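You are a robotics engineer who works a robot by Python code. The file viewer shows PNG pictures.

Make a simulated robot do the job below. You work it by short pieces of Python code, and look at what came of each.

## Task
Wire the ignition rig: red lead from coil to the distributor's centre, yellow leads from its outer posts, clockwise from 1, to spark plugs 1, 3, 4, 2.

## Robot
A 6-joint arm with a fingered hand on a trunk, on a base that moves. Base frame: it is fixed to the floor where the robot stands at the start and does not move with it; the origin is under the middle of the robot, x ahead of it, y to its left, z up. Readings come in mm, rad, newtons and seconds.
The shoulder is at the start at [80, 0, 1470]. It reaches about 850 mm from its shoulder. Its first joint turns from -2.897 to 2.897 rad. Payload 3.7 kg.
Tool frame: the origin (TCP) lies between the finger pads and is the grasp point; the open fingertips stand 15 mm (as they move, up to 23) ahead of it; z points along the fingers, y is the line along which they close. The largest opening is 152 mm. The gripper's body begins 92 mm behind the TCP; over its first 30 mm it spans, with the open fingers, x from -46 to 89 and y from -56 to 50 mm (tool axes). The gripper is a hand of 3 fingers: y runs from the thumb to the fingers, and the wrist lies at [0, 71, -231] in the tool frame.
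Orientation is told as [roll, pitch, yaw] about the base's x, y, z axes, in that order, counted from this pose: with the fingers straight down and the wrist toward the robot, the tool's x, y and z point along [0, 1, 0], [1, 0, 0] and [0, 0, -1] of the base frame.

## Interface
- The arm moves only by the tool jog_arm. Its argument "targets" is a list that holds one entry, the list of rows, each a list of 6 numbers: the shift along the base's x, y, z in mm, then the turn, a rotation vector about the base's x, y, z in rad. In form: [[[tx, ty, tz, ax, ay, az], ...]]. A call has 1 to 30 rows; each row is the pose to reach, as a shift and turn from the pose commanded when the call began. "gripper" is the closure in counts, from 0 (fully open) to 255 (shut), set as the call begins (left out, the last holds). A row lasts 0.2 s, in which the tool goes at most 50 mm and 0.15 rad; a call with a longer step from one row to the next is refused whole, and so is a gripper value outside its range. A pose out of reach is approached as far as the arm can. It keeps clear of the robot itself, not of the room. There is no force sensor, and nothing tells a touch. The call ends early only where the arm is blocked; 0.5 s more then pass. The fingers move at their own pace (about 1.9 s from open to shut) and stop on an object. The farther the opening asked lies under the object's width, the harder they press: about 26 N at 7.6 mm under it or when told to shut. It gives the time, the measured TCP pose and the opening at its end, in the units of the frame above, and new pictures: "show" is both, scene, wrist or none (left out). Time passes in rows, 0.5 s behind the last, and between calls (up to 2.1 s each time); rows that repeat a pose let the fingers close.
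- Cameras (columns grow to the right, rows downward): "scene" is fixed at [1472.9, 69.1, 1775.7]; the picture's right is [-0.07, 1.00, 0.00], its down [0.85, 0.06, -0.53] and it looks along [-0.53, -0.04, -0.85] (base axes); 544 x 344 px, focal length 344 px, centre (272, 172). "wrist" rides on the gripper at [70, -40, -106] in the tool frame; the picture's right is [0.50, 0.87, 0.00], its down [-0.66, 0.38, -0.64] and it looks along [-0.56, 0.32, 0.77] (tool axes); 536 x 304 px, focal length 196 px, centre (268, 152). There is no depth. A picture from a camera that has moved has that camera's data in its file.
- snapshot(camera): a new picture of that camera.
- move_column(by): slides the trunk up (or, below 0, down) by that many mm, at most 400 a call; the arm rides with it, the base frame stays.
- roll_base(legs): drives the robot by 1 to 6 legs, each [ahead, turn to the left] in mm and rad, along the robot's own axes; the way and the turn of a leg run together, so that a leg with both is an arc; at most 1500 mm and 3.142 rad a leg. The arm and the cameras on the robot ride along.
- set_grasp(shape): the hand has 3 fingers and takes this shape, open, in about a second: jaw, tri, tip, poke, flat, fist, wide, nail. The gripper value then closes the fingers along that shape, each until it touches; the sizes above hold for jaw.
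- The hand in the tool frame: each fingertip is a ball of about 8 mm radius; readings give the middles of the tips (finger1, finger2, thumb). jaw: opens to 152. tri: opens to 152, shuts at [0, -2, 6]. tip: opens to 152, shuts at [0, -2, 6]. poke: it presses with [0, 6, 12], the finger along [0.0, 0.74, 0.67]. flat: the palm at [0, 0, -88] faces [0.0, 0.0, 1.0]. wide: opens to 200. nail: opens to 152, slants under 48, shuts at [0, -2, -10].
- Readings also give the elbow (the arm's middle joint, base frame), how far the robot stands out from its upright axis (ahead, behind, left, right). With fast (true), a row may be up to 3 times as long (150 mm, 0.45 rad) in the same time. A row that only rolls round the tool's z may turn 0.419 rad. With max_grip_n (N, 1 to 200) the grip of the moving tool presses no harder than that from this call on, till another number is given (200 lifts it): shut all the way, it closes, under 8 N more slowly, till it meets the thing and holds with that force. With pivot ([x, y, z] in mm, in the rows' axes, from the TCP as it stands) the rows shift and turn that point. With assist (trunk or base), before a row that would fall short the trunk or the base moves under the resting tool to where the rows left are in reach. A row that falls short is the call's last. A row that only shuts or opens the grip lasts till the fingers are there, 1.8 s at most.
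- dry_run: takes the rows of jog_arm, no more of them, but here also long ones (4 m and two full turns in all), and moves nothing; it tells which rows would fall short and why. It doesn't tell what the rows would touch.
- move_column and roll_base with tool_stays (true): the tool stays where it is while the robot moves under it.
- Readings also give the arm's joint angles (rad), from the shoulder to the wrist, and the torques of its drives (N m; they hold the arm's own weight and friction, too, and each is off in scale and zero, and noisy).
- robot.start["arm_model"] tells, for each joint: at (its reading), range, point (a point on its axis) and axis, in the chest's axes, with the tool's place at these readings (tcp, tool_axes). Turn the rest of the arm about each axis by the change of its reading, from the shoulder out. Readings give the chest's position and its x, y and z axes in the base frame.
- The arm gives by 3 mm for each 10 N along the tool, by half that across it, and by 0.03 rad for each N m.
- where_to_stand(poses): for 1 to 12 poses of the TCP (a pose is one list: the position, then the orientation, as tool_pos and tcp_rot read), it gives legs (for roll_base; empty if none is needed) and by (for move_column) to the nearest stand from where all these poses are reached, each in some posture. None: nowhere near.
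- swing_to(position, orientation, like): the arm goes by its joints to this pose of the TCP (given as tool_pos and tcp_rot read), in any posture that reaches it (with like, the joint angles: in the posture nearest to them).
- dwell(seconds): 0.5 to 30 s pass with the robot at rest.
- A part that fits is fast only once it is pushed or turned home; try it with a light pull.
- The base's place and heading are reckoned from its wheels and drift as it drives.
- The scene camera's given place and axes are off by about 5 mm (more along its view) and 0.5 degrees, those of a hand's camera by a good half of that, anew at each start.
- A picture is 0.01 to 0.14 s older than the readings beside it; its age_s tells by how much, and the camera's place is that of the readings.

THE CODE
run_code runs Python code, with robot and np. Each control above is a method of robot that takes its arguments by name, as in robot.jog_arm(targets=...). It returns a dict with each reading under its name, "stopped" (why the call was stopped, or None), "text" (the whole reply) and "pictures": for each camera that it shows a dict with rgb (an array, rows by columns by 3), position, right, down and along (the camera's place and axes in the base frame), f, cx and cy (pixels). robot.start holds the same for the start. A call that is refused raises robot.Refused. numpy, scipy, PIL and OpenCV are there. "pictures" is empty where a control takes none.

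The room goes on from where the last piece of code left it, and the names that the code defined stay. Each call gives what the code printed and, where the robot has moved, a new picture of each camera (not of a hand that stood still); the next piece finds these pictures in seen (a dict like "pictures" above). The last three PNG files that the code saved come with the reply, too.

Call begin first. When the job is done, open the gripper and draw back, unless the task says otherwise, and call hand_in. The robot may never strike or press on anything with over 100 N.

Request:
begin()

```text
The code runs in /workdir/runs/start0.
t: 0.0
tool_pos: [329.6, -0.2, 798.7]
tcp_rot: [0.0, 0.0, 0.0]
finger_gap: 152.2
shape: jaw
fingertips: [[73.6, 41.3, 5.6], [-72.4, 41.6, 6.2], [0.2, -84.5, 5.9]]
joint angles: [0.0, 0.129, 0.0, 1.157, 0.0, -1.986, 0.0]
joint torques: [-0.08, 5.38, -0.2, 2.5, 0.1, -0.43, -0.01]
elbow: [158.7, -0.2, 1135.6]
trunk travel left (down, up): [-830.0, 10.0]
robot x, y, heading: [-1.1, -0.2, 0.001]
stands out: [451.0, 268.0, 304.0, 304.0]
chest position: [0.6, -1.0, 1468.6]
chest axes: [[1.0, 0.0, 0.0], [0.0, 1.0, 0.0], [0.0, 0.0, 1.0]]
at 0 s; pictures: scene, wrist
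```

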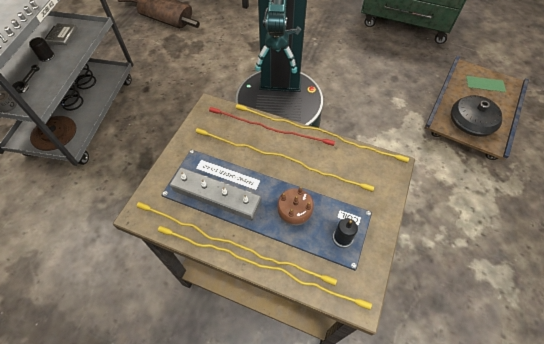

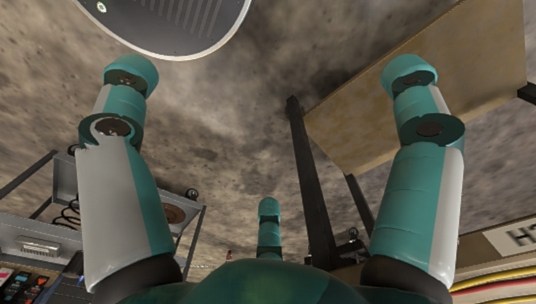

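```python
from PIL import Image
import json
s=robot.start
for k,v in s.items():
    if k!='pictures': print(k, v if k!='text' else '')
for c,p in s['pictures'].items():
    print(c,{k:(v if k!='rgb' else v.shape) for k,v in p.items()})
im=Image.fromarray(s['pictures']['scene']['rgb'])
im.crop((100,80,430,344)).resize((1320,1056),Image.LANCZOS).save('a.png')
```

```text
stopped None
text 
t 0.0
tool_pos [329.6, -0.2, 798.7]
tcp_rot [0.0, 0.0, 0.0]
finger_gap 152.2
shape jaw
fingertips [[73.6, 41.3, 5.6], [-72.4, 41.6, 6.2], [0.2, -84.5, 5.9]]
joint angles [0.0, 0.129, 0.0, 1.157, 0.0, -1.986, 0.0]
joint torques [-0.08, 5.38, -0.2, 2.5, 0.1, -0.43, -0.01]
elbow [158.7, -0.2, 1135.6]
trunk travel left (down, up) [-830.0, 10.0]
robot x, y, heading [-1.1, -0.2, 0.001]
stands out [451.0, 268.0, 304.0, 304.0]
chest position [0.6, -1.0, 1468.6]
chest axes [[1.0, 0.0, 0.0], [0.0, 1.0, 0.0], [0.0, 0.0, 1.0]]
arm_model {'at': [0.00035, 0.12968, 0.0, 1.15785, 0.00017, -1.98549, 0.00052], 'range': [[-2.86234, 2.86234], [-1.15192, 2.16421], [0.0, 0.0], [0.03491, 2.56563], [-2.86234, 2.86234], [-2.00713, 0.95993], [-3.00197, 3.00197]], 'point': [[80.0, 0.0, 98.3], [80.0, 0.0, 0.1], [93.2, 0.0, -101.5], [158.9, 0.0, -333.8], [229.5, -0.1, -390.9], [400.4, -0.1, -440.6], [355.4, -0.1, -494.3]], 'axis': [[0.0, 0.0, -1.0], [-0.0004, -1.0, 0.0], [0.0, 0.0, 0.0], [-0.0004, -1.0, 0.0], [0.9602, -0.0004, -0.2794], [-0.0005, -1.0, -0.0002], [-0.6426, 0.0004, -0.7662]], 'slides': [False, False, False, False, False, False, False], 'tcp': [329.7, -0.1, -671.2], 'tool_axes': [[0.0008, 1.0, -0.0001], [1.0, -0.0008, 0.0003], [0.0003, -0.0001, -1.0]]}
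scene {'position': array([1472.9,   69.1, 1775.7]), 'right': array([-0.072 ,  0.9974,  0.    ]), 'down': array([ 0.8459,  0.0611, -0.5299]), 'along': array([-0.5285, -0.0382, -0.8481]), 'f': 344.4, 'cx': 272.0, 'cy': 172.0, 'age_s': 0.035, 'rgb': (344, 544, 3)}
wrist {'position': array([289.1,  69.7, 906. ]), 'right': array([ 8.662e-01,  4.996e-01, -5.000e-04]), 'down': array([ 0.3827, -0.6627,  0.6437]), 'along': array([ 0.3213, -0.5578, -0.7653]), 'f': 195.9, 'cx': 268.0, 'cy': 152.0, 'age_s': 0.036, 'rgb': (304, 536, 3)}
at 0 s; pictures: a.png
```

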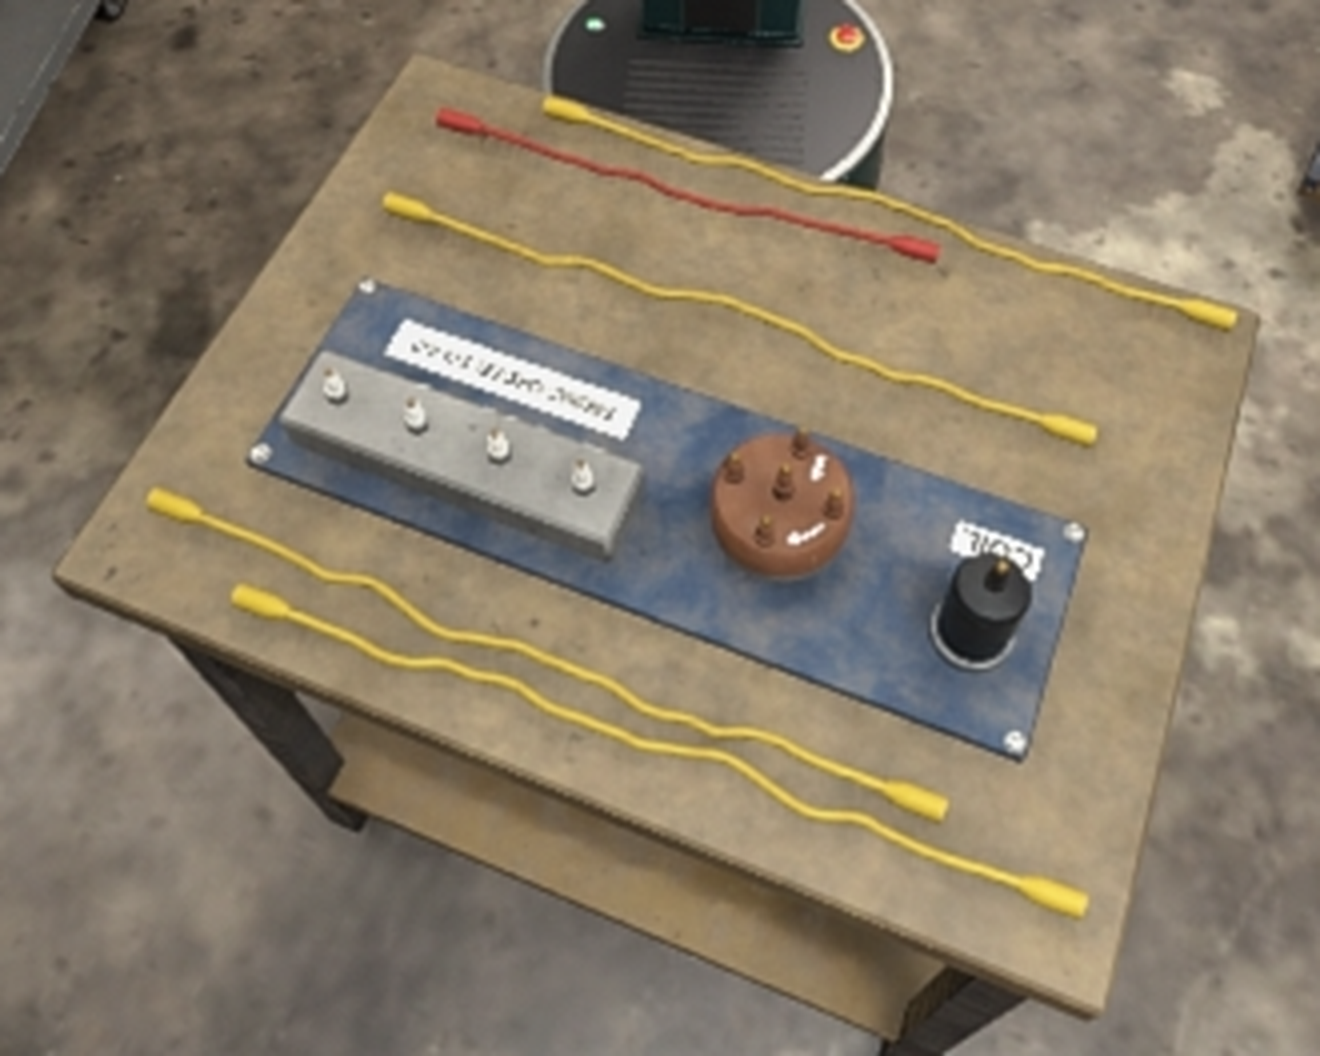

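```python
from scipy.spatial.transform import Rotation as Rot
import cv2
def ray(p,u,v):
    d=np.array(p['along'])+np.array(p['right'])*(u-p['cx'])/p['f']+np.array(p['down'])*(v-p['cy'])/p['f']
    return np.array(p['position'],float),d/np.linalg.norm(d)
def onz(p,u,v,z):
    o,d=ray(p,u,v); return o+d*(z-o[2])/d[2]
def proj(p,X):
    d=np.array(X,float)-np.array(p['position'])
    z=d@np.array(p['along'])
    return np.array([p['cx']+p['f']*(d@np.array(p['right']))/z,p['cy']+p['f']*(d@np.array(p['down']))/z]).T
def tri(obs):
    A=np.zeros((3,3));b=np.zeros(3)
    for p,u,v in obs:
        o,d=ray(p,u,v);M=np.eye(3)-np.outer(d,d);A+=M;b+=M@o
    X=np.linalg.solve(A,b)
    return X,[np.round(proj(p,X)-[u,v],1) for p,u,v in obs]
np.set_printoptions(precision=2,suppress=True)
S0=s['pictures']['scene'];W0=s['pictures']['wrist']
for z in (700,750,800,850,900):
    print(z,[onz(S0,u,v,z)[:2] for u,v in [(204.5,94),(415,158.5),(376,332),(113.5,223)]])
print('leg foot',onz(S0,188,287,0))
print('wrist foot',onz(W0,292,98,0))
Image.fromarray(W0['rgb']).resize((1608,912),Image.LANCZOS).save('a.png')
```

```text
700 [array([ 429.88, -296.6 ]), array([703.76, 554.78]), array([1318.31,  355.53]), array([1043.23, -497.65])]
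750 [array([ 478.36, -279.6 ]), array([739.51, 532.21]), array([1325.5 ,  342.21]), array([1063.2, -471.3])]
800 [array([ 526.84, -262.6 ]), array([775.26, 509.63]), array([1332.68,  328.9 ]), array([1083.18, -444.96])]
850 [array([ 575.32, -245.6 ]), array([811.01, 487.06]), array([1339.87,  315.59]), array([1103.15, -418.62])]
900 [array([ 623.8, -228.6]), array([846.76, 464.48]), array([1347.05,  302.27]), array([1123.12, -392.27])]
leg foot [1077.1  -383.15    0.  ]
wrist foot [ 598.46 -231.97    0.  ]
at 0 s; pictures: a.png
```

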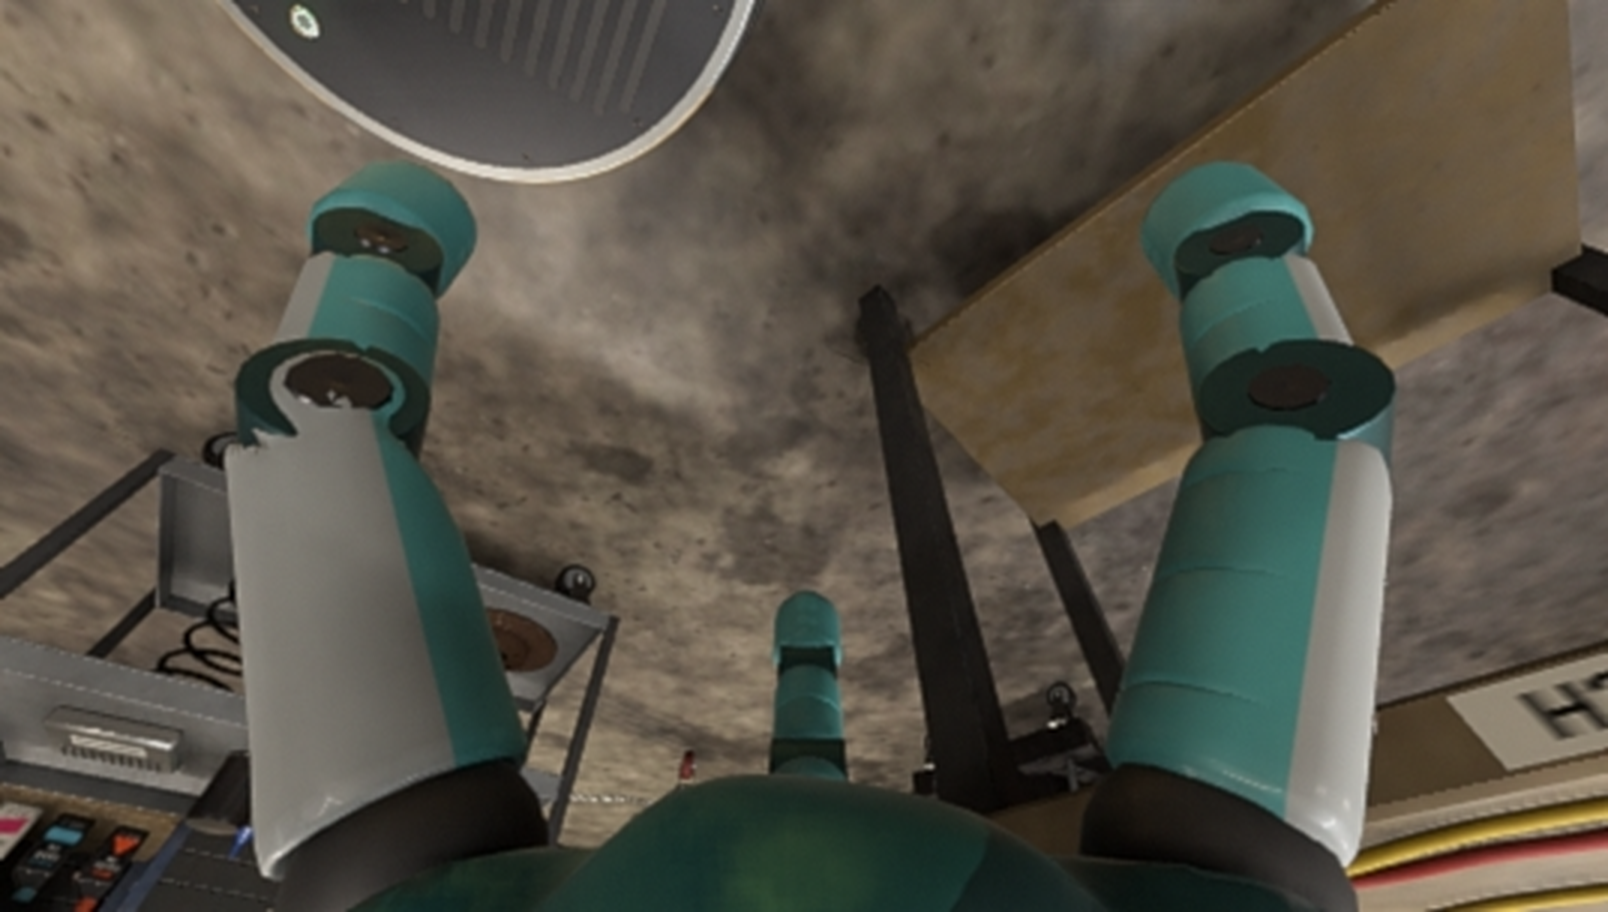

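```python
import time
Z=[0,0,0,0,0,0]
for shape in ['jaw','tip','tri','nail']:
    t0=time.time()
    r=robot.set_grasp(shape=shape)
    print(shape,r['finger_gap'],r['fingertips'])
    for g in (100,160,200,220,235,255):
        r=robot.jog_arm(targets=[[Z]],gripper=g)
        print('  ',g,r['finger_gap'],r['fingertips'])
    print(time.time()-t0)
print(r['text'])
```

```text
jaw 152.2 [[73.6, 41.3, 5.6], [-72.4, 41.6, 6.2], [0.2, -84.5, 5.9]]
   100 91.9 [[45.9, 26.8, 5.9], [-45.9, 26.7, 6.6], [0.3, -54.2, 6.0]]
   160 55.1 [[31.1, 18.3, 6.2], [-30.9, 18.3, 6.0], [0.4, -35.9, 6.1]]
   200 34.6 [[20.2, 10.2, 5.4], [-19.8, 11.7, 5.0], [-0.2, -24.6, 4.3]]
   220 19.1 [[9.0, 5.1, 3.3], [-9.3, 4.8, 2.9], [-0.6, -12.3, 4.4]]
   235 12.4 [[12.3, 7.0, 5.2], [-12.3, 7.1, 4.6], [-0.6, -13.8, 6.0]]
   255 0.0 [[5.9, 2.8, 5.6], [-5.8, 3.5, 6.1], [0.4, -6.1, 7.1]]
5.869896650314331
tip 141.1 [[63.9, 37.1, 10.2], [-63.8, 36.9, 9.9], [0.1, -80.1, 7.7]]
   100 93.2 [[47.6, 27.8, 5.7], [-47.3, 27.0, 6.6], [0.0, -54.8, 6.0]]
   160 56.7 [[29.7, 17.5, 6.4], [-30.9, 17.9, 5.7], [0.3, -36.5, 5.4]]
   200 34.0 [[20.9, 11.6, 5.5], [-21.5, 12.6, 5.6], [-0.4, -24.9, 5.9]]
   220 21.6 [[13.2, 6.9, 4.1], [-12.6, 6.9, 3.6], [0.4, -14.9, 3.6]]
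   235 10.5 [[11.4, 5.6, 6.1], [-11.4, 6.5, 6.0], [0.3, -12.9, 5.4]]
   255 0.0 [[6.4, 4.4, 5.5], [-6.4, 4.0, 6.4], [-0.3, -6.7, 6.9]]
5.59883713722229
tri 141.0 [[69.0, 40.2, 7.7], [-69.0, 40.3, 8.0], [-0.2, -78.3, 7.6]]
   100 94.8 [[45.8, 25.9, 5.9], [-46.6, 27.4, 6.1], [-0.5, -58.9, 6.0]]
   160 56.4 [[30.6, 17.8, 6.2], [-31.9, 18.3, 6.1], [0.2, -36.5, 6.1]]
   200 33.5 [[19.8, 11.8, 6.2], [-19.8, 10.8, 6.4], [0.0, -23.8, 6.0]]
   220 20.1 [[16.7, 8.8, 5.6], [-15.3, 9.1, 6.3], [-0.3, -19.4, 6.1]]
   235 12.9 [[10.1, 5.8, 4.5], [-9.9, 6.5, 4.1], [-0.1, -11.6, 5.3]]
   255 0.0 [[5.3, 2.8, 7.0], [-5.5, 3.3, 7.1], [0.4, -5.9, 5.7]]
5.621646165847778
nail 142.3 [[63.7, 37.3, 9.9], [-63.9, 37.0, 10.0], [0.9, -77.4, 8.8]]
   100 93.7 [[46.1, 27.3, 5.8], [-45.6, 27.1, 6.0], [0.2, -55.7, 6.8]]
   160 56.8 [[29.3, 17.0, -5.5], [-29.1, 16.8, -4.5], [-0.1, -36.1, -2.0]]
   200 32.8 [[18.4, 9.6, -12.8], [-18.3, 10.4, -12.3], [0.4, -26.1, -9.5]]
   220 20.6 [[15.3, 9.2, -11.2], [-15.7, 9.6, -10.7], [0.3, -19.2, -10.1]]
   235 11.5 [[11.1, 7.3, -10.6], [-11.4, 7.1, -11.2], [0.4, -14.0, -10.7]]
   255 0.1 [[6.1, 2.8, -10.1], [-5.8, 2.6, -10.6], [-0.3, -6.6, -10.3]]
5.705066919326782
t: 34.8
tool_pos: [329.7, -0.2, 798.7]
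tcp_rot: [0.0, 0.0, 0.0]
finger_gap: 0.1
shape: nail
fingertips: [[6.1, 2.8, -10.1], [-5.8, 2.6, -10.6], [-0.3, -6.6, -10.3]]
joint angles: [0.0, 0.129, 0.0, 1.157, 0.0, -1.986, 0.0]
joint torques: [-0.35, 5.31, -0.21, 2.44, 0.09, -0.43, -0.04]
elbow: [158.7, -0.2, 1135.6]
joints allow a turn about the tool's z of: [2.967, -2.967]
trunk travel left (down, up): [-830.0, 10.0]
robot x, y, heading: [-1.1, -0.2, 0.001]
stands out: [451.0, 268.0, 304.0, 304.0]
chest position: [0.6, -1.0, 1468.6]
chest axes: [[1.0, 0.0, 0.0], [0.0, 1.0, 0.0], [0.0, 0.0, 1.0]]
at 35 s; pictures: scene, wrist
```

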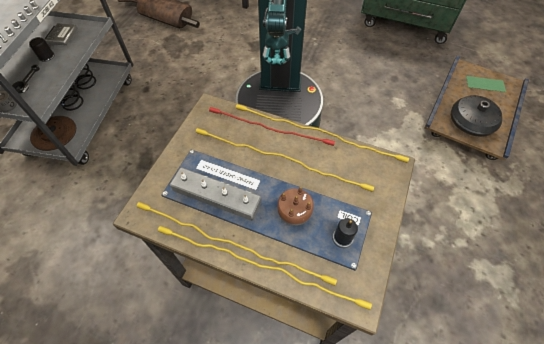

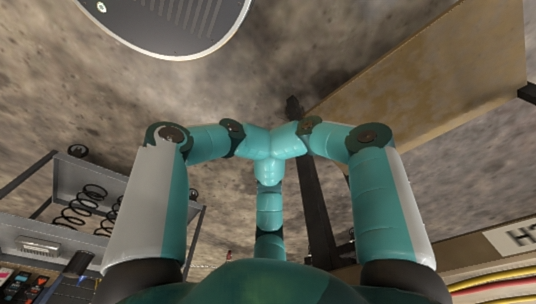

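```python
R0=np.array([[0,1,0],[1,0,0],[0,0,-1.]]).T
def rpy2R(rpy): return Rot.from_euler('xyz',rpy).as_matrix()@R0
def R2rpy(R): return Rot.from_matrix(R@R0.T).as_euler('xyz')
AM=s['arm_model']
AT=np.array(AM['at']);PT=np.array(AM['point']);AX=np.array(AM['axis']);RNG=np.array(AM['range'])
T0=np.array(AM['tcp']);RT0=np.array(AM['tool_axes']).T
u_,_,v_=np.linalg.svd(RT0);RT0=u_@v_
JI=[0,1,3,4,5,6]
def fk_chest(q,pts=False):
    R=np.eye(3);t=np.zeros(3);P=[];A=[]
    for i in JI:
        P.append(R@PT[i]+t);a=AX[i]/np.linalg.norm(AX[i]);A.append(R@a)
        Ri=Rot.from_rotvec(a*(q[i]-AT[i])).as_matrix()
        t=R@(PT[i]-Ri@PT[i])+t;R=R@Ri
    if pts: return R@T0+t,R@RT0,np.array(P),np.array(A)
    return R@T0+t,R@RT0
def ik(pos,R,q0,chest,Rc,it=60):
    pc=Rc.T@(np.array(pos)-chest);Rt=Rc.T@R;q=np.array(q0,float)
    for k in range(it):
        p,Rr,P,A=fk_chest(q,True)
        e=np.r_[(pc-p)/300,Rot.from_matrix(Rt@Rr.T).as_rotvec()]
        if np.linalg.norm(e)<1e-4: return q,True
        J=np.vstack([np.cross(A,p-P).T/300,A.T])
        dq=J.T@np.linalg.solve(J@J.T+1e-3*np.eye(6),e)
        m=np.abs(dq).max()
        if m>0.4:dq*=0.4/m
        q[JI]+=dq;q=np.clip(q,RNG[:,0],RNG[:,1])
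    return q,False
ST={}
def upd(r):
    ST['r']=r;ST['p']=np.array(r['tool_pos'],float);ST['R']=rpy2R(r['tcp_rot']);ST['q']=np.array(r['joint angles'])
    ST['chest']=np.array(r['chest position']);ST['Rc']=np.array(r['chest axes']).T
    return r
def sync(): ST['cp']=ST['p'].copy();ST['cR']=ST['R'].copy()
def brief(r=None):
    r=r or ST['r']
    print('pos',r['tool_pos'],'rot',r['tcp_rot'],'gap',r['finger_gap'],'q',r['joint angles'],'stop',r['stopped'])
def rows_to(p,R,step=40,astep=0.12,hold=0,p0=None,Rs=None):
    cp,cR=ST['cp'],ST['cR']
    p0=cp if p0 is None else p0;Rs=cR if Rs is None else Rs
    dp=np.array(p,float)-p0;rv=Rot.from_matrix(R@Rs.T).as_rotvec()
    n=max(1,int(np.ceil(max(np.linalg.norm(dp)/step,np.linalg.norm(rv)/astep))))
    return [(p0+dp*k/n,Rot.from_rotvec(rv*k/n).as_matrix()@Rs) for k in range(1,n+1)]+[(np.array(p,float),R)]*hold
def run_poses(poses,**kw):
    show=kw.pop('show',None)
    for i in range(0,len(poses),30):
        ch=poses[i:i+30]
        rows=[[float(x) for x in np.r_[p-ST['cp'],Rot.from_matrix(R@ST['cR'].T).as_rotvec()]] for p,R in ch]
        k=dict(kw)
        if show and i+30>=len(poses):k['show']=show
        r=upd(robot.jog_arm(targets=[rows],**k))
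        ST['cp'],ST['cR']=ch[-1][0].copy(),ch[-1][1].copy()
        if r['stopped']:
            print('STOPPED',r['stopped']);sync();break
    return r
def go(p=None,R=None,step=40,astep=0.12,hold=1,**kw):
    p=ST['cp'] if p is None else p;R=ST['cR'] if R is None else R
    return run_poses(rows_to(p,R,step,astep,hold),**kw)
def dry(p,R):
    rows=[[float(x) for x in np.r_[np.array(p)-ST['cp'],Rot.from_matrix(R@ST['cR'].T).as_rotvec()]]]
    return robot.dry_run(targets=[rows])['text']
def snap(c='wrist'): return robot.snapshot(camera=c)['pictures'][c]
def save(p,name='a.png',k=3,box=None):
    im=Image.fromarray(p['rgb'])
    if box: im=im.crop(box)
    im.resize((int(im.width*k),int(im.height*k)),Image.BICUBIC).save(name)
upd(robot.set_grasp(shape='jaw'));upd(robot.dwell(seconds=1));sync()
for p in ([330,0,1100],[450,0,1050],[600,0,1050],[700,0,1050]):
    print(p,dry(p,R0),ik(p,R0,ST['q'],ST['chest'],ST['Rc']))
```

```text
[330, 0, 1100] would fall short: row 1 (row 1: joint 5 at its end (1 is at the shoulder); short by 297.0 mm and 0.0 rad; no clear posture reaches the last pose from here; with assist the robot looks for a place from which the rows are in reach)
fingertips at the last pose, as now bent (base frame): [[372.0, 73.0, 1094.0], [372.0, -72.0, 1094.0], [246.0, 0.0, 1094.0]] (array([ 0.06,  0.76,  0.  ,  1.59,  2.81, -2.01,  2.77]), False)
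[450, 0, 1050] would fall short: row 1 (row 1: joint 5 at its end (1 is at the shoulder); short by 272.0 mm and 0.0 rad; no clear posture reaches the last pose from here; with assist the robot looks for a place from which the rows are in reach)
fingertips at the last pose, as now bent (base frame): [[492.0, 73.0, 1044.0], [492.0, -72.0, 1044.0], [366.0, 0.0, 1044.0]] (array([ 0.25,  0.65,  0.  ,  1.77,  0.71, -2.01,  0.56]), False)
[600, 0, 1050] would fall short: row 1 (row 1: joint 5 at its end (1 is at the shoulder); short by 357.0 mm and 0.0 rad; no clear posture reaches the last pose from here; with assist the robot looks for a place from which the rows are in reach)
fingertips at the last pose, as now bent (base frame): [[642.0, 73.0, 1044.0], [642.0, -72.0, 1044.0], [516.0, 0.0, 1044.0]] (array([-0.  ,  1.07,  0.  ,  0.43,  0.  , -2.01,  0.  ]), False)
[700, 0, 1050] would fall short: row 1 (row 1: joint 5 at its end (1 is at the shoulder); short by 430.0 mm and 0.0 rad; no clear posture reaches the last pose from here; with assist the robot looks for a place from which the rows are in reach)
fingertips at the last pose, as now bent (base frame): [[742.0, 73.0, 1044.0], [742.0, -72.0, 1044.0], [616.0, 0.0, 1044.0]] (array([-0.  ,  1.3 ,  0.  ,  0.03,  0.  , -1.81,  0.  ]), False)
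at 37 s; pictures: scene, wrist
```

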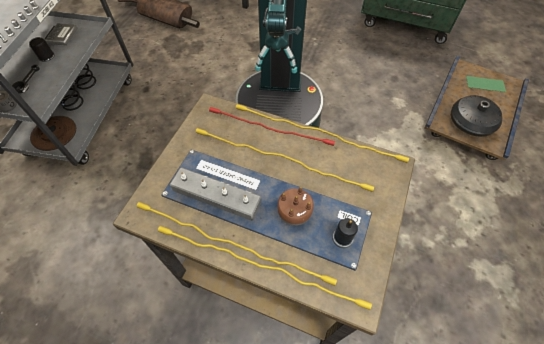

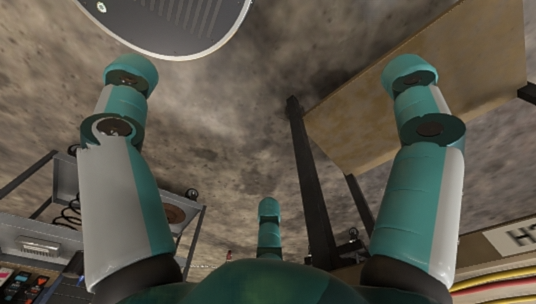

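```python
rng=np.random.default_rng(0)
def wrist_sols(pos,R,chest,Rc):
    # analytic-ish IK: spherical wrist
    pc=Rc.T@(np.array(pos,float)-chest);Rt=Rc.T@R
    wt=RT0.T@(PT[5]-T0); W=pc+Rt@wt
    sols=[]
    d=W-np.array([80,0,0.1]);L1=np.linalg.norm(PT[3]-PT[1]);L2=np.linalg.norm(PT[5]-PT[3])
    a1=np.arctan2((PT[3]-PT[1])[0],-(PT[3]-PT[1])[2]);a2=np.arctan2((PT[5]-PT[3])[0],-(PT[5]-PT[3])[2])
    D=np.linalg.norm(d);c=(D*D-L1*L1-L2*L2)/(2*L1*L2)
    if abs(c)>1:return []
    for back in (0,1):
        az=np.arctan2(d[1],d[0]);rr=np.hypot(d[0],d[1])
        if back: az=(az+2*np.pi)%(2*np.pi)-np.pi;rr=-rr
        for sg in (1,-1):
            e=sg*np.arccos(c);b1=np.arctan2(rr,-d[2])-np.arctan2(L2*np.sin(e),L1+L2*np.cos(e))
            q=AT.copy();q[0]=-az;q[1]=AT[1]+b1-a1;q[3]=AT[3]+e-(a2-a1)
            if (q[:4]<RNG[:4,0]-1e-9).any() or (q[:4]>RNG[:4,1]+1e-9).any():continue
            R3=Rot.from_rotvec([0,0,-q[0]]).as_matrix()@Rot.from_rotvec([0,-(q[1]-AT[1]+q[3]-AT[3]),0]).as_matrix()
            # wrist: about f, -y, f (at q5=0)
            f=AX[4].copy();f[1]=0;f/=np.linalg.norm(f);yy=np.array([0,-1.,0]);B=np.array([f,yy,np.cross(f,yy)]).T
            M=R3.T@Rt@RT0.T@Rot.from_rotvec(yy*AT[5]).as_matrix()
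            e3=Rot.from_matrix(B.T@M@B).as_euler('XYX')
            for ee in (e3,np.array([e3[0]+np.pi,-e3[1],e3[2]+np.pi])):
                qq=q.copy();qq[4:]=(ee+np.pi)%(2*np.pi)-np.pi
                if (qq>=RNG[:,0]-1e-9).all() and (qq<=RNG[:,1]+1e-9).all():sols.append(qq)
    return sols
def margin(q): return np.minimum(q-RNG[:,0],RNG[:,1]-q)[JI].min()
import warnings;warnings.filterwarnings('ignore')
print(wrist_sols(ST['p'],ST['R'],ST['chest'],ST['Rc']))
for yaw in (0,0.8,1.57,2.3,2.9):
    print('yaw',yaw)
    for z in (1150,1050,950,850,750,650):
        line=''
        for x in range(250,900,50):
            so=wrist_sols([x,0,z],rpy2R([0,0,yaw]),ST['chest'],ST['Rc'])
            line+=' %4.2f'%max(margin(q) for q in so) if so else '    -'
        print(z,line)
```

```text
[array([-0.  ,  0.13,  0.  ,  1.17,  0.  , -1.99,  0.  ])]
yaw 0
1150     -    -    -    -    -    -    -    -    -    -    -    -    -
1050     -    -    -    -    -    -    -    -    -    -    -    -    -
950     -    -    -    -    -    -    -    -    -    -    -    -    -
850     -    -    -    - 0.03    -    -    -    -    -    -    -    -
750  0.19 0.22 0.34    -    -    -    -    -    -    -    -    -    -
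650     -    -    -    -    -    -    -    -    -    -    -    -    -
yaw 0.8
1150     -    -    -    -    -    -    -    -    -    -    -    -    -
1050     -    -    -    -    -    -    -    -    -    -    -    -    -
950     -    -    -    -    -    - 0.05    -    -    -    -    -    -
850     -    -    - 0.01 0.11    -    -    -    -    -    -    -    -
750  0.28 0.31 0.39    -    -    -    -    -    -    -    -    -    -
650     -    -    -    -    -    -    -    -    -    -    -    -    -
yaw 1.57
1150     -    -    -    -    -    -    -    - 0.11    -    -    -    -
1050     -    -    -    -    -    - 0.03 0.15 0.41    -    -    -    -
950     -    - 0.01 0.05 0.11 0.18 0.29 0.48    -    -    -    -    -
850  0.24 0.27 0.30 0.35 0.41 0.51    -    -    -    -    -    -    -
750  0.55 0.59 0.64 0.71    -    -    -    -    -    -    -    -    -
650     -    -    -    -    -    -    -    -    -    -    -    -    -
yaw 2.3
1150     -    -    -    -    - 0.00 0.10 0.22 0.36 0.56    -    -    -
1050     - 0.04 0.12 0.16 0.21 0.28 0.36 0.47 0.61 0.38    -    -    -
950  0.26 0.35 0.47 0.49 0.52 0.58 0.65 0.76 0.53    -    -    -    -
850  0.65 0.74 0.78 0.80 0.84 0.90 0.85    -    -    -    -    -    -
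750  0.81 0.94 1.07 0.99 0.72    -    -    -    -    -    -    -    -
650  0.43    -    -    -    -    -    -    -    -    -    -    -    -
yaw 2.9
1150     -    -    -    - 0.01 0.02 0.04 0.06 0.08 0.11    -    -    -
1050     -    - 0.10 0.09 0.09 0.09 0.10 0.11 0.14 0.18    -    -    -
950  0.21 0.23 0.19 0.17 0.16 0.16 0.17 0.19 0.22    -    -    -    -
850  0.46 0.35 0.30 0.27 0.26 0.26 0.28 0.36    -    -    -    -    -
750  0.73 0.60 0.52 0.50 0.52 0.48    -    -    -    -    -    -    -
650  0.57    -    -    -    -    -    -    -    -    -    -    -    -
at 37 s; pictures: none, as the robot has not moved
```

```python
def check(poses,q0=None,verbose=True):
    q=ST['q'].copy() if q0 is None else q0;out=[]
    for i,(p,R) in enumerate(poses):
        so=wrist_sols(p,R,ST['chest'],ST['Rc'])
        if not so:
            if verbose:print('no IK at',i,p)
            return None
        qn=min(so,key=lambda x:np.abs(x-q).sum())
        if np.abs(qn-q).max()>0.6:
            if verbose:print('jump at',i,q,qn)
            return None
        q=qn;out.append(q)
    if verbose:print('ok; min margin %.2f'%min(margin(x) for x in out),'end',q)
    return out
def dryp(poses):
    rows=[[float(x) for x in np.r_[p-ST['cp'],Rot.from_matrix(R@ST['cR'].T).as_rotvec()]] for p,R in poses]
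    return robot.dry_run(targets=[rows])['text']
Ra=rpy2R([0,0,2.2])
P1=rows_to([330,0,800],Ra,astep=0.14)
P2=rows_to([480,0,1080],Ra,p0=np.array([330,0,800.]),Rs=Ra)
check(P1+P2);print(len(P1+P2));print(dryp(P1+P2))
```

```text
ok; min margin 0.02 end [-0.16  0.34  0.    1.98 -0.65 -1.88 -2.38]
24
every row is in reach
fingertips at the last pose, as now bent (base frame): [[396.0, -9.0, 1074.0], [514.0, 76.0, 1074.0], [530.0, -68.0, 1074.0]]
at 37 s; pictures: scene, wrist
```

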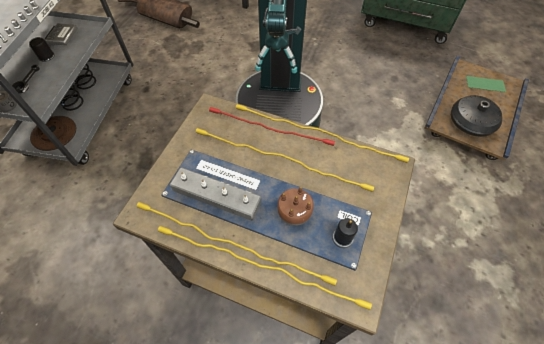

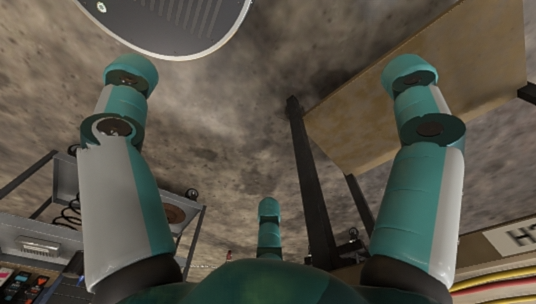

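```python
r=run_poses(P1+P2+[P2[-1]]*2);brief();print(r['text'])
```

```text
pos [480.7, -2.2, 1082.2] rot [0.0, 0.003, 2.199] gap 151.5 q [-0.155, 0.342, 0.0, 1.981, -0.648, -1.881, -2.389] stop None
t: 42.2
tool_pos: [480.7, -2.2, 1082.2]
tcp_rot: [0.0, 0.003, 2.199]
finger_gap: 151.5
shape: jaw
fingertips: [[72.5, 42.4, 5.3], [-73.0, 42.4, 6.1], [-0.8, -84.2, 5.6]]
joint angles: [-0.155, 0.342, 0.0, 1.981, -0.648, -1.881, -2.389]
joint torques: [-0.42, 7.95, -0.33, 2.76, -0.32, 0.37, -0.01]
elbow: [224.6, 21.1, 1161.4]
joints allow a turn about the tool's z of: [0.175, -0.698]
trunk travel left (down, up): [-830.0, 10.0]
robot x, y, heading: [-1.1, -0.2, 0.001]
stands out: [542.0, 268.0, 304.0, 304.0]
chest position: [-0.3, -0.2, 1470.1]
chest axes: [[1.0, 0.0, 0.0005], [0.0, 1.0, 0.0], [-0.0005, 0.0, 1.0]]
at 42 s; pictures: scene, wrist
```

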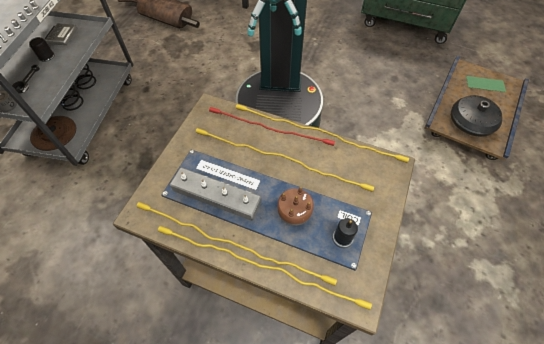

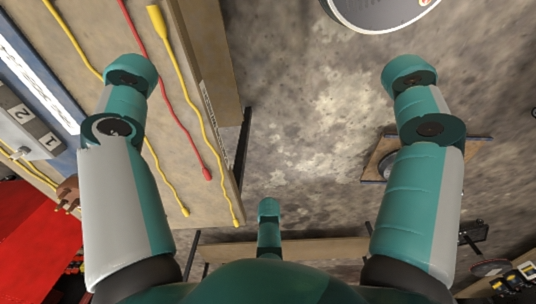

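```python
W1=seen['wrist'];S1=seen['scene']
for (a,b) in [((156.5,19),(241,107)),((207,174),(329,142)),((185.5,212),(367.5,187.5)),((236,221),(402.5,158))]:
    print(tri([(W1,*a),(S1,*b)]))
save(W1)
```

```text
(array([ 615.66, -109.26,  835.11]), [array([1.6, 2. ]), array([-0.8, -0.1])])
(array([750.55, 208.59, 828.78]), [array([1.1, 1.2]), array([-1.2,  0.6])])
(array([920.6 , 327.86, 828.66]), [array([0.7, 0.7]), array([-1. ,  0.5])])
(array([800.35, 450.38, 825.96]), [array([1.2, 1.5]), array([-1.7,  1.3])])
at 42 s; pictures: a.png
```

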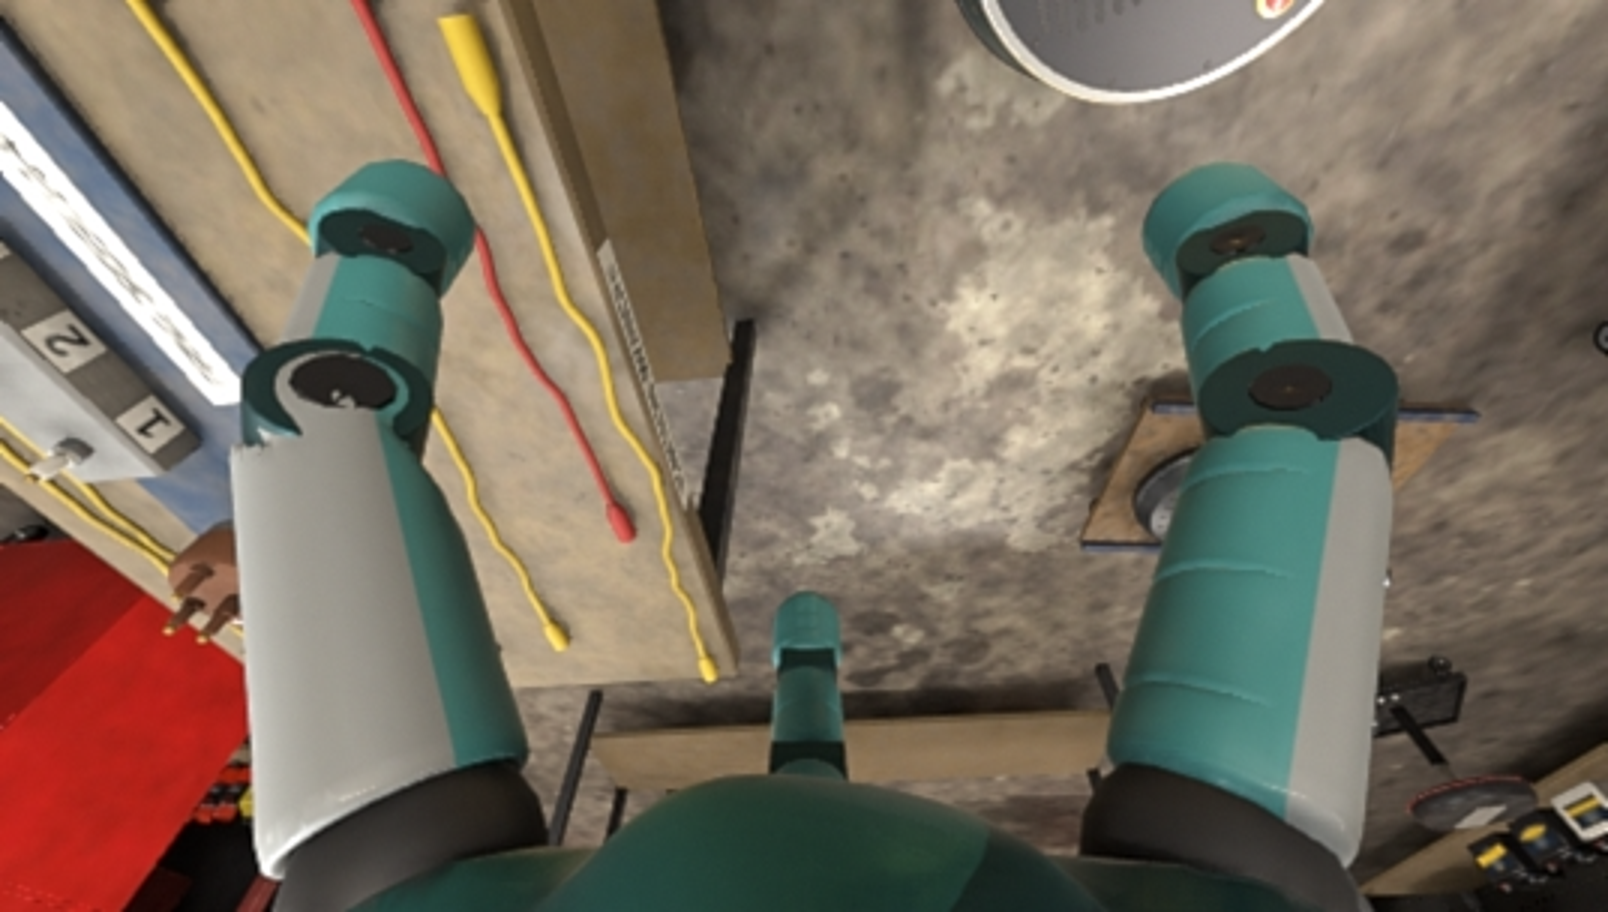

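```python
r=upd(robot.roll_base(legs=[[0,0.636],[436,0],[0,-0.946]]));sync();print(r['text'])
```

```text
t: 49.2
tool_pos: [803.8, 107.8, 1081.8]
tcp_rot: [-0.001, -0.002, 1.869]
finger_gap: 151.5
shape: jaw
fingertips: [[72.5, 42.4, 5.3], [-73.0, 42.4, 6.1], [-0.8, -84.2, 5.6]]
joint angles: [-0.15, 0.344, 0.0, 1.976, -0.642, -1.883, -2.389]
joint torques: [-0.28, 8.19, -0.3, 2.68, -0.39, 0.37, -0.01]
elbow: [570.8, 211.7, 1161.4]
trunk travel left (down, up): [-830.0, 10.0]
robot x, y, heading: [348.0, 270.7, -0.33]
stands out: [543.0, 268.0, 304.0, 304.0]
chest position: [349.3, 266.3, 1468.8]
chest axes: [[0.946, -0.3241, 0.0], [0.3241, 0.946, -0.0002], [0.0001, 0.0002, 1.0]]
at 49 s; pictures: scene, wrist
```

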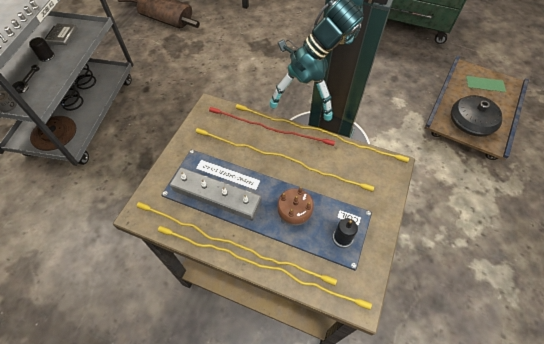

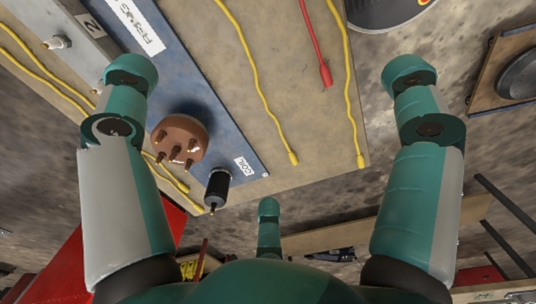

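```python
W2=seen['wrist'];S2=seen['scene']
save(W2,k=4,box=(0,0,380,260))
th=-0.31
TU=np.array([np.cos(th),np.sin(th),0]);TV=np.array([-np.sin(th),np.cos(th),0]);UP=np.array([0,0,1.])
TO=np.array([548,-255,822.]);TM=np.array([TU,TV,UP]).T
def T2B(x): return TO+TM@np.array(x,float)
def B2T(x): return TM.T@(np.array(x,float)-TO)
for n,a,b in [('coil',(213,213),(350.3,221.5)),('ctr',(171,163),(296,197)),('plug1',(45,42),(245.7,195.5))]:
    X,e=tri([(W2,*a),(S2,*b)]);print(n,X,B2T(X),e)
for n,uv in dict(y1r=(240,106.5),y1l=(403,158.5),rr=(214,110),rl=(329.5,142),y2r=(200,131.5),y2l=(369,187.5),y3r=(142,206),y3l=(331,280),y4r=(163,230),y4l=(365,304.5)).items():
    print(n,B2T(onz(S0,*uv,830)))
print('base',B2T(ST['chest']))
```

```text
coil [1093.42  245.66  946.67] [366.69 643.18 124.67] [array([0.2, 0.1]), array([-0.2,  0.1])]
ctr [1028.52  104.34  941.72] [348.   488.8  119.72] [array([-0.9, -0.5]), array([ 0.6, -0. ])]
plug1 [998.54 -72.16 900.97] [373.28 311.57  78.97] [array([31.2, 22.3]), array([-10.5,  -5. ])]
y1r [ 14.22 155.53   8.  ]
y1l [ 22.58 754.2    8.  ]
rr [65.12 74.67  8.  ]
rl [ 47.91 507.98   8.  ]
y2r [172.67  74.77   8.  ]
y2l [173.23 675.37   8.  ]
y3r [494.97  48.18   8.  ]
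y3l [494.07 647.23   8.  ]
y4r [538.66 148.88   8.  ]
y4l [521.62 747.79   8.  ]
base [-348.26  435.84  646.8 ]
at 49 s; pictures: a.png
```

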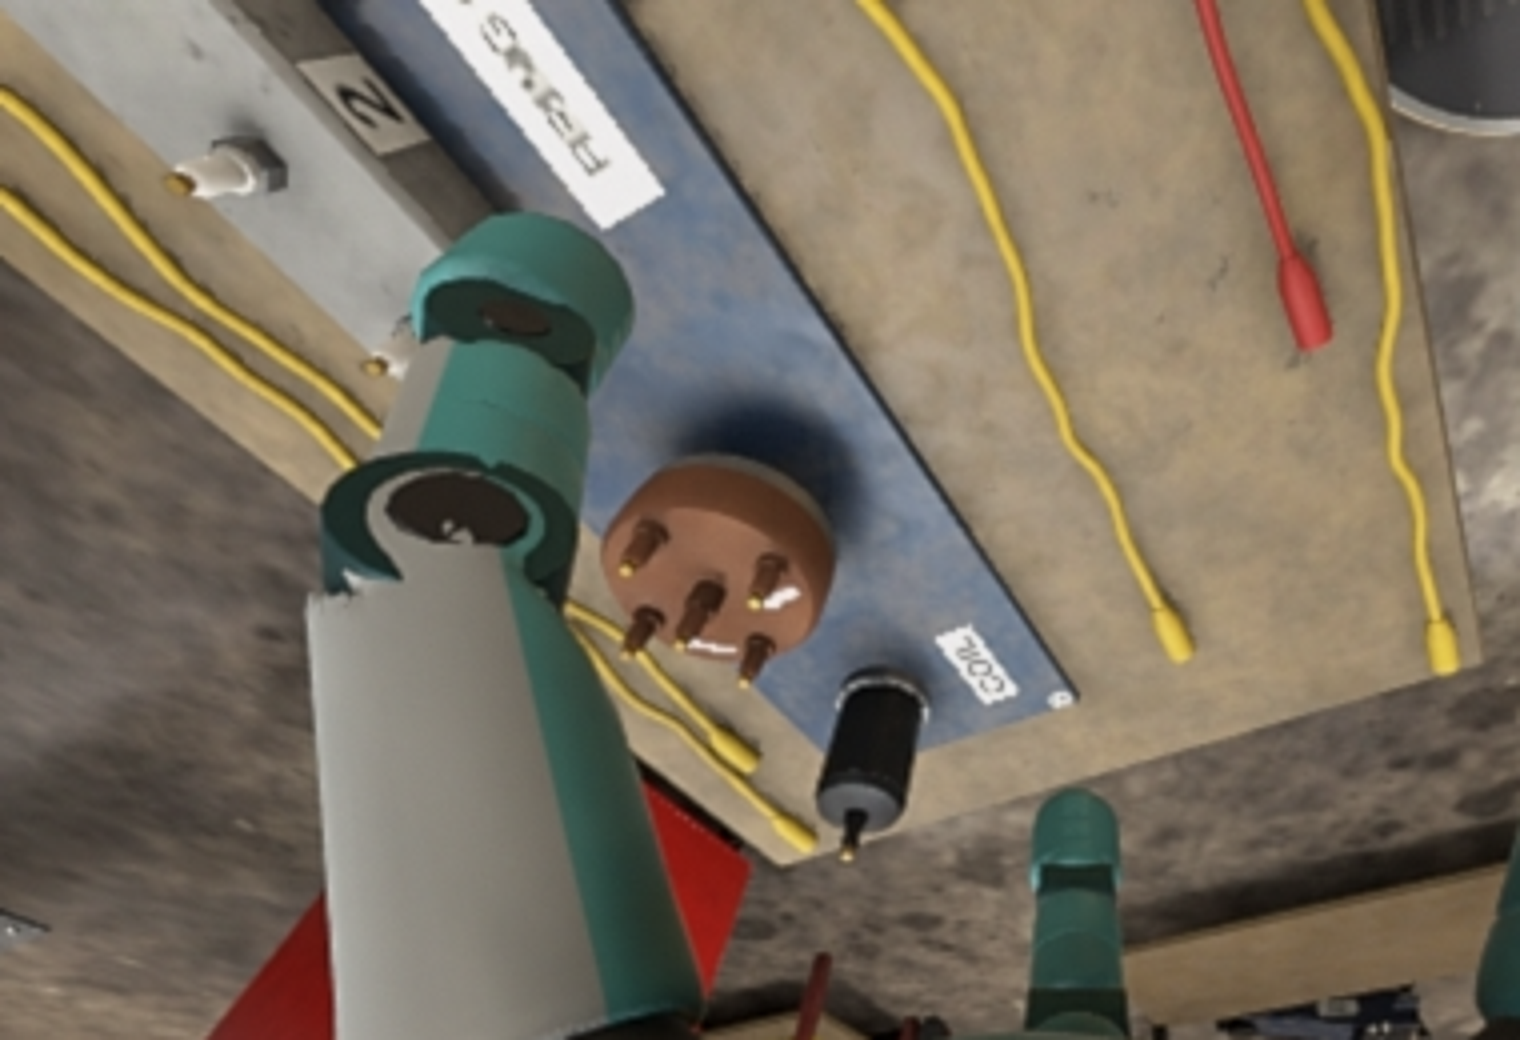

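```python
def camR(p): return np.array([p['right'],p['down'],p['along']]).T
CR=ST['R'].T@camR(W2);CP=ST['R'].T@(np.array(W2['position'])-ST['p'])
u_,_,v_=np.linalg.svd(CR);CR=u_@v_
print(CR.T.round(4).tolist(),CP)
def Rtab(yaw,tilt=0,taz=0):
    # tool-down with yaw in the table frame, then z leaned by tilt towards table azimuth taz
    ax=np.array([np.sin(taz+th),-np.cos(taz+th),0])
    return Rot.from_rotvec(ax*tilt).as_matrix()@rpy2R([0,0,yaw+th])
def lookpose(X,R,dist,du=0,dv=0):
    d=CR@np.array([du/196,dv/196,1.]);d/=np.linalg.norm(d)
    return np.array(X)-R@(CP+d*dist)
def bestm(p,R,dz=0):
    so=wrist_sols(p,R,ST['chest']+[0,0,dz],ST['Rc'])
    if not so:return -1,None
    q=max(so,key=margin);return margin(q),q
C=T2B([348,489,110])
for yaw in (1.6,2.0,2.4,2.8,-2.8,-2.4,-2,-1.6):
  for tilt in (0,0.4):
    R=Rtab(yaw,tilt,0);p=lookpose(C,R,230,0,-40)
    print(yaw,tilt,B2T(p),[round(bestm(p,R,dz)[0],2) for dz in (0,-100,-200,-300)])
```

```text
[[0.4993, 0.8664, -0.0003], [-0.6636, 0.3822, -0.6431], [-0.5571, 0.3213, 0.7658]] [  71.51  -38.77 -107.55]
1.6 0 [324.96 472.26 204.6 ] [-1, -1, np.float64(0.13), -1]
1.6 0.4 [289.94 472.26 188.16] [np.float64(0.45), np.float64(0.22), np.float64(0.04), -1]
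2.0 0 [333.3  464.61 204.6 ] [-1, np.float64(0.44), np.float64(0.25), np.float64(0.15)]
2.0 0.4 [297.62 464.61 191.41] [np.float64(0.7), np.float64(0.47), np.float64(0.26), np.float64(0.11)]
2.4 0 [343.96 460.81 204.6 ] [np.float64(0.43), np.float64(0.6), np.float64(0.39), np.float64(0.27)]
2.4 0.4 [307.44 460.81 195.56] [np.float64(0.96), np.float64(0.7), np.float64(0.46), np.float64(0.27)]
2.8 0 [355.25 461.46 204.6 ] [np.float64(0.41), np.float64(0.29), np.float64(0.22), np.float64(0.18)]
2.8 0.4 [317.84 461.46 199.96] [np.float64(0.49), np.float64(0.34), np.float64(0.24), np.float64(0.16)]
-2.8 0 [371.01 472.22 204.6 ] [-1, np.float64(0.19), np.float64(0.14), np.float64(0.12)]
-2.8 0.4 [332.36 472.22 206.09] [np.float64(0.31), np.float64(0.21), np.float64(0.15), np.float64(0.11)]
-2.4 0 [375.73 482.51 204.6 ] [-1, np.float64(0.46), np.float64(0.55), np.float64(0.51)]
-2.4 0.4 [336.7  482.51 207.93] [np.float64(0.83), np.float64(0.65), np.float64(0.52), np.float64(0.35)]
-2 0 [376.07 493.82 204.6 ] [-1, -1, -1, -1]
-2 0.4 [337.02 493.82 208.06] [np.float64(0.85), np.float64(0.6), np.float64(0.39), np.float64(0.23)]
-1.6 0 [371.98 504.37 204.6 ] [-1, -1, -1, -1]
-1.6 0.4 [333.25 504.37 206.47] [np.float64(0.63), np.float64(0.39), np.float64(0.2), np.float64(0.06)]
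at 49 s; pictures: none, as the robot has not moved
```

```python
VIEWS=[]
def grab(tag=''):
    r=robot.snapshot(camera='wrist');p=r['pictures']['wrist']
    p=dict(p);p['tp']=ST['p'].copy();p['tR']=ST['R'].copy();p['tag']=tag;p['tips']=np.array(ST['r']['fingertips']);p['q']=ST['q'].copy()
    VIEWS.append(p);return p
def mv(p=None,R=None,hold=2,**kw):
    p=ST['cp'] if p is None else np.array(p,float);R=ST['cR'] if R is None else R
    poses=rows_to(p,R,kw.pop('step',40),kw.pop('astep',0.12),hold)
    if check(poses,verbose=False) is None:
        check(poses);raise Exception('path not ok')
    return run_poses(poses,**kw)
def column(by,stay=True):
    r=upd(robot.move_column(by=float(by),tool_stays=stay));sync()
    if r['stopped']:print('STOPPED',r['stopped'])
    return r
R=Rtab(2.2,0.3,0);p=lookpose(C,R,230,0,-40)
mv(p+[0,0,30],R);column(-100);mv(p,R);brief();a=grab('d0');save(a,'a.png')
R=Rtab(2.7,0.0,0);p=lookpose(C,R,200,0,-60);print(B2T(p))
mv(p,R);brief();a=grab('d1');save(a,'b.png')
for a in VIEWS: print(a['tR'].T@(a['position']-a['tp']))
```

```text
pos [985.9, 90.7, 1018.8] rot [-0.246, 0.173, 1.871] gap 151.5 q [-0.199, 0.658, 0.0, 1.452, -0.665, -1.471, -2.089] stop None
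[349.91 492.32 186.55]
pos [1032.5, 106.6, 1008.8] rot [0.0, 0.004, 2.39] gap 151.5 q [-0.176, 0.962, 0.0, 0.873, -0.394, -1.25, -2.531] stop None
[  70.92  -38.1  -105.56]
[  71.08  -39.34 -106.64]
at 56 s; pictures: scene, wrist, a.png, b.png
```

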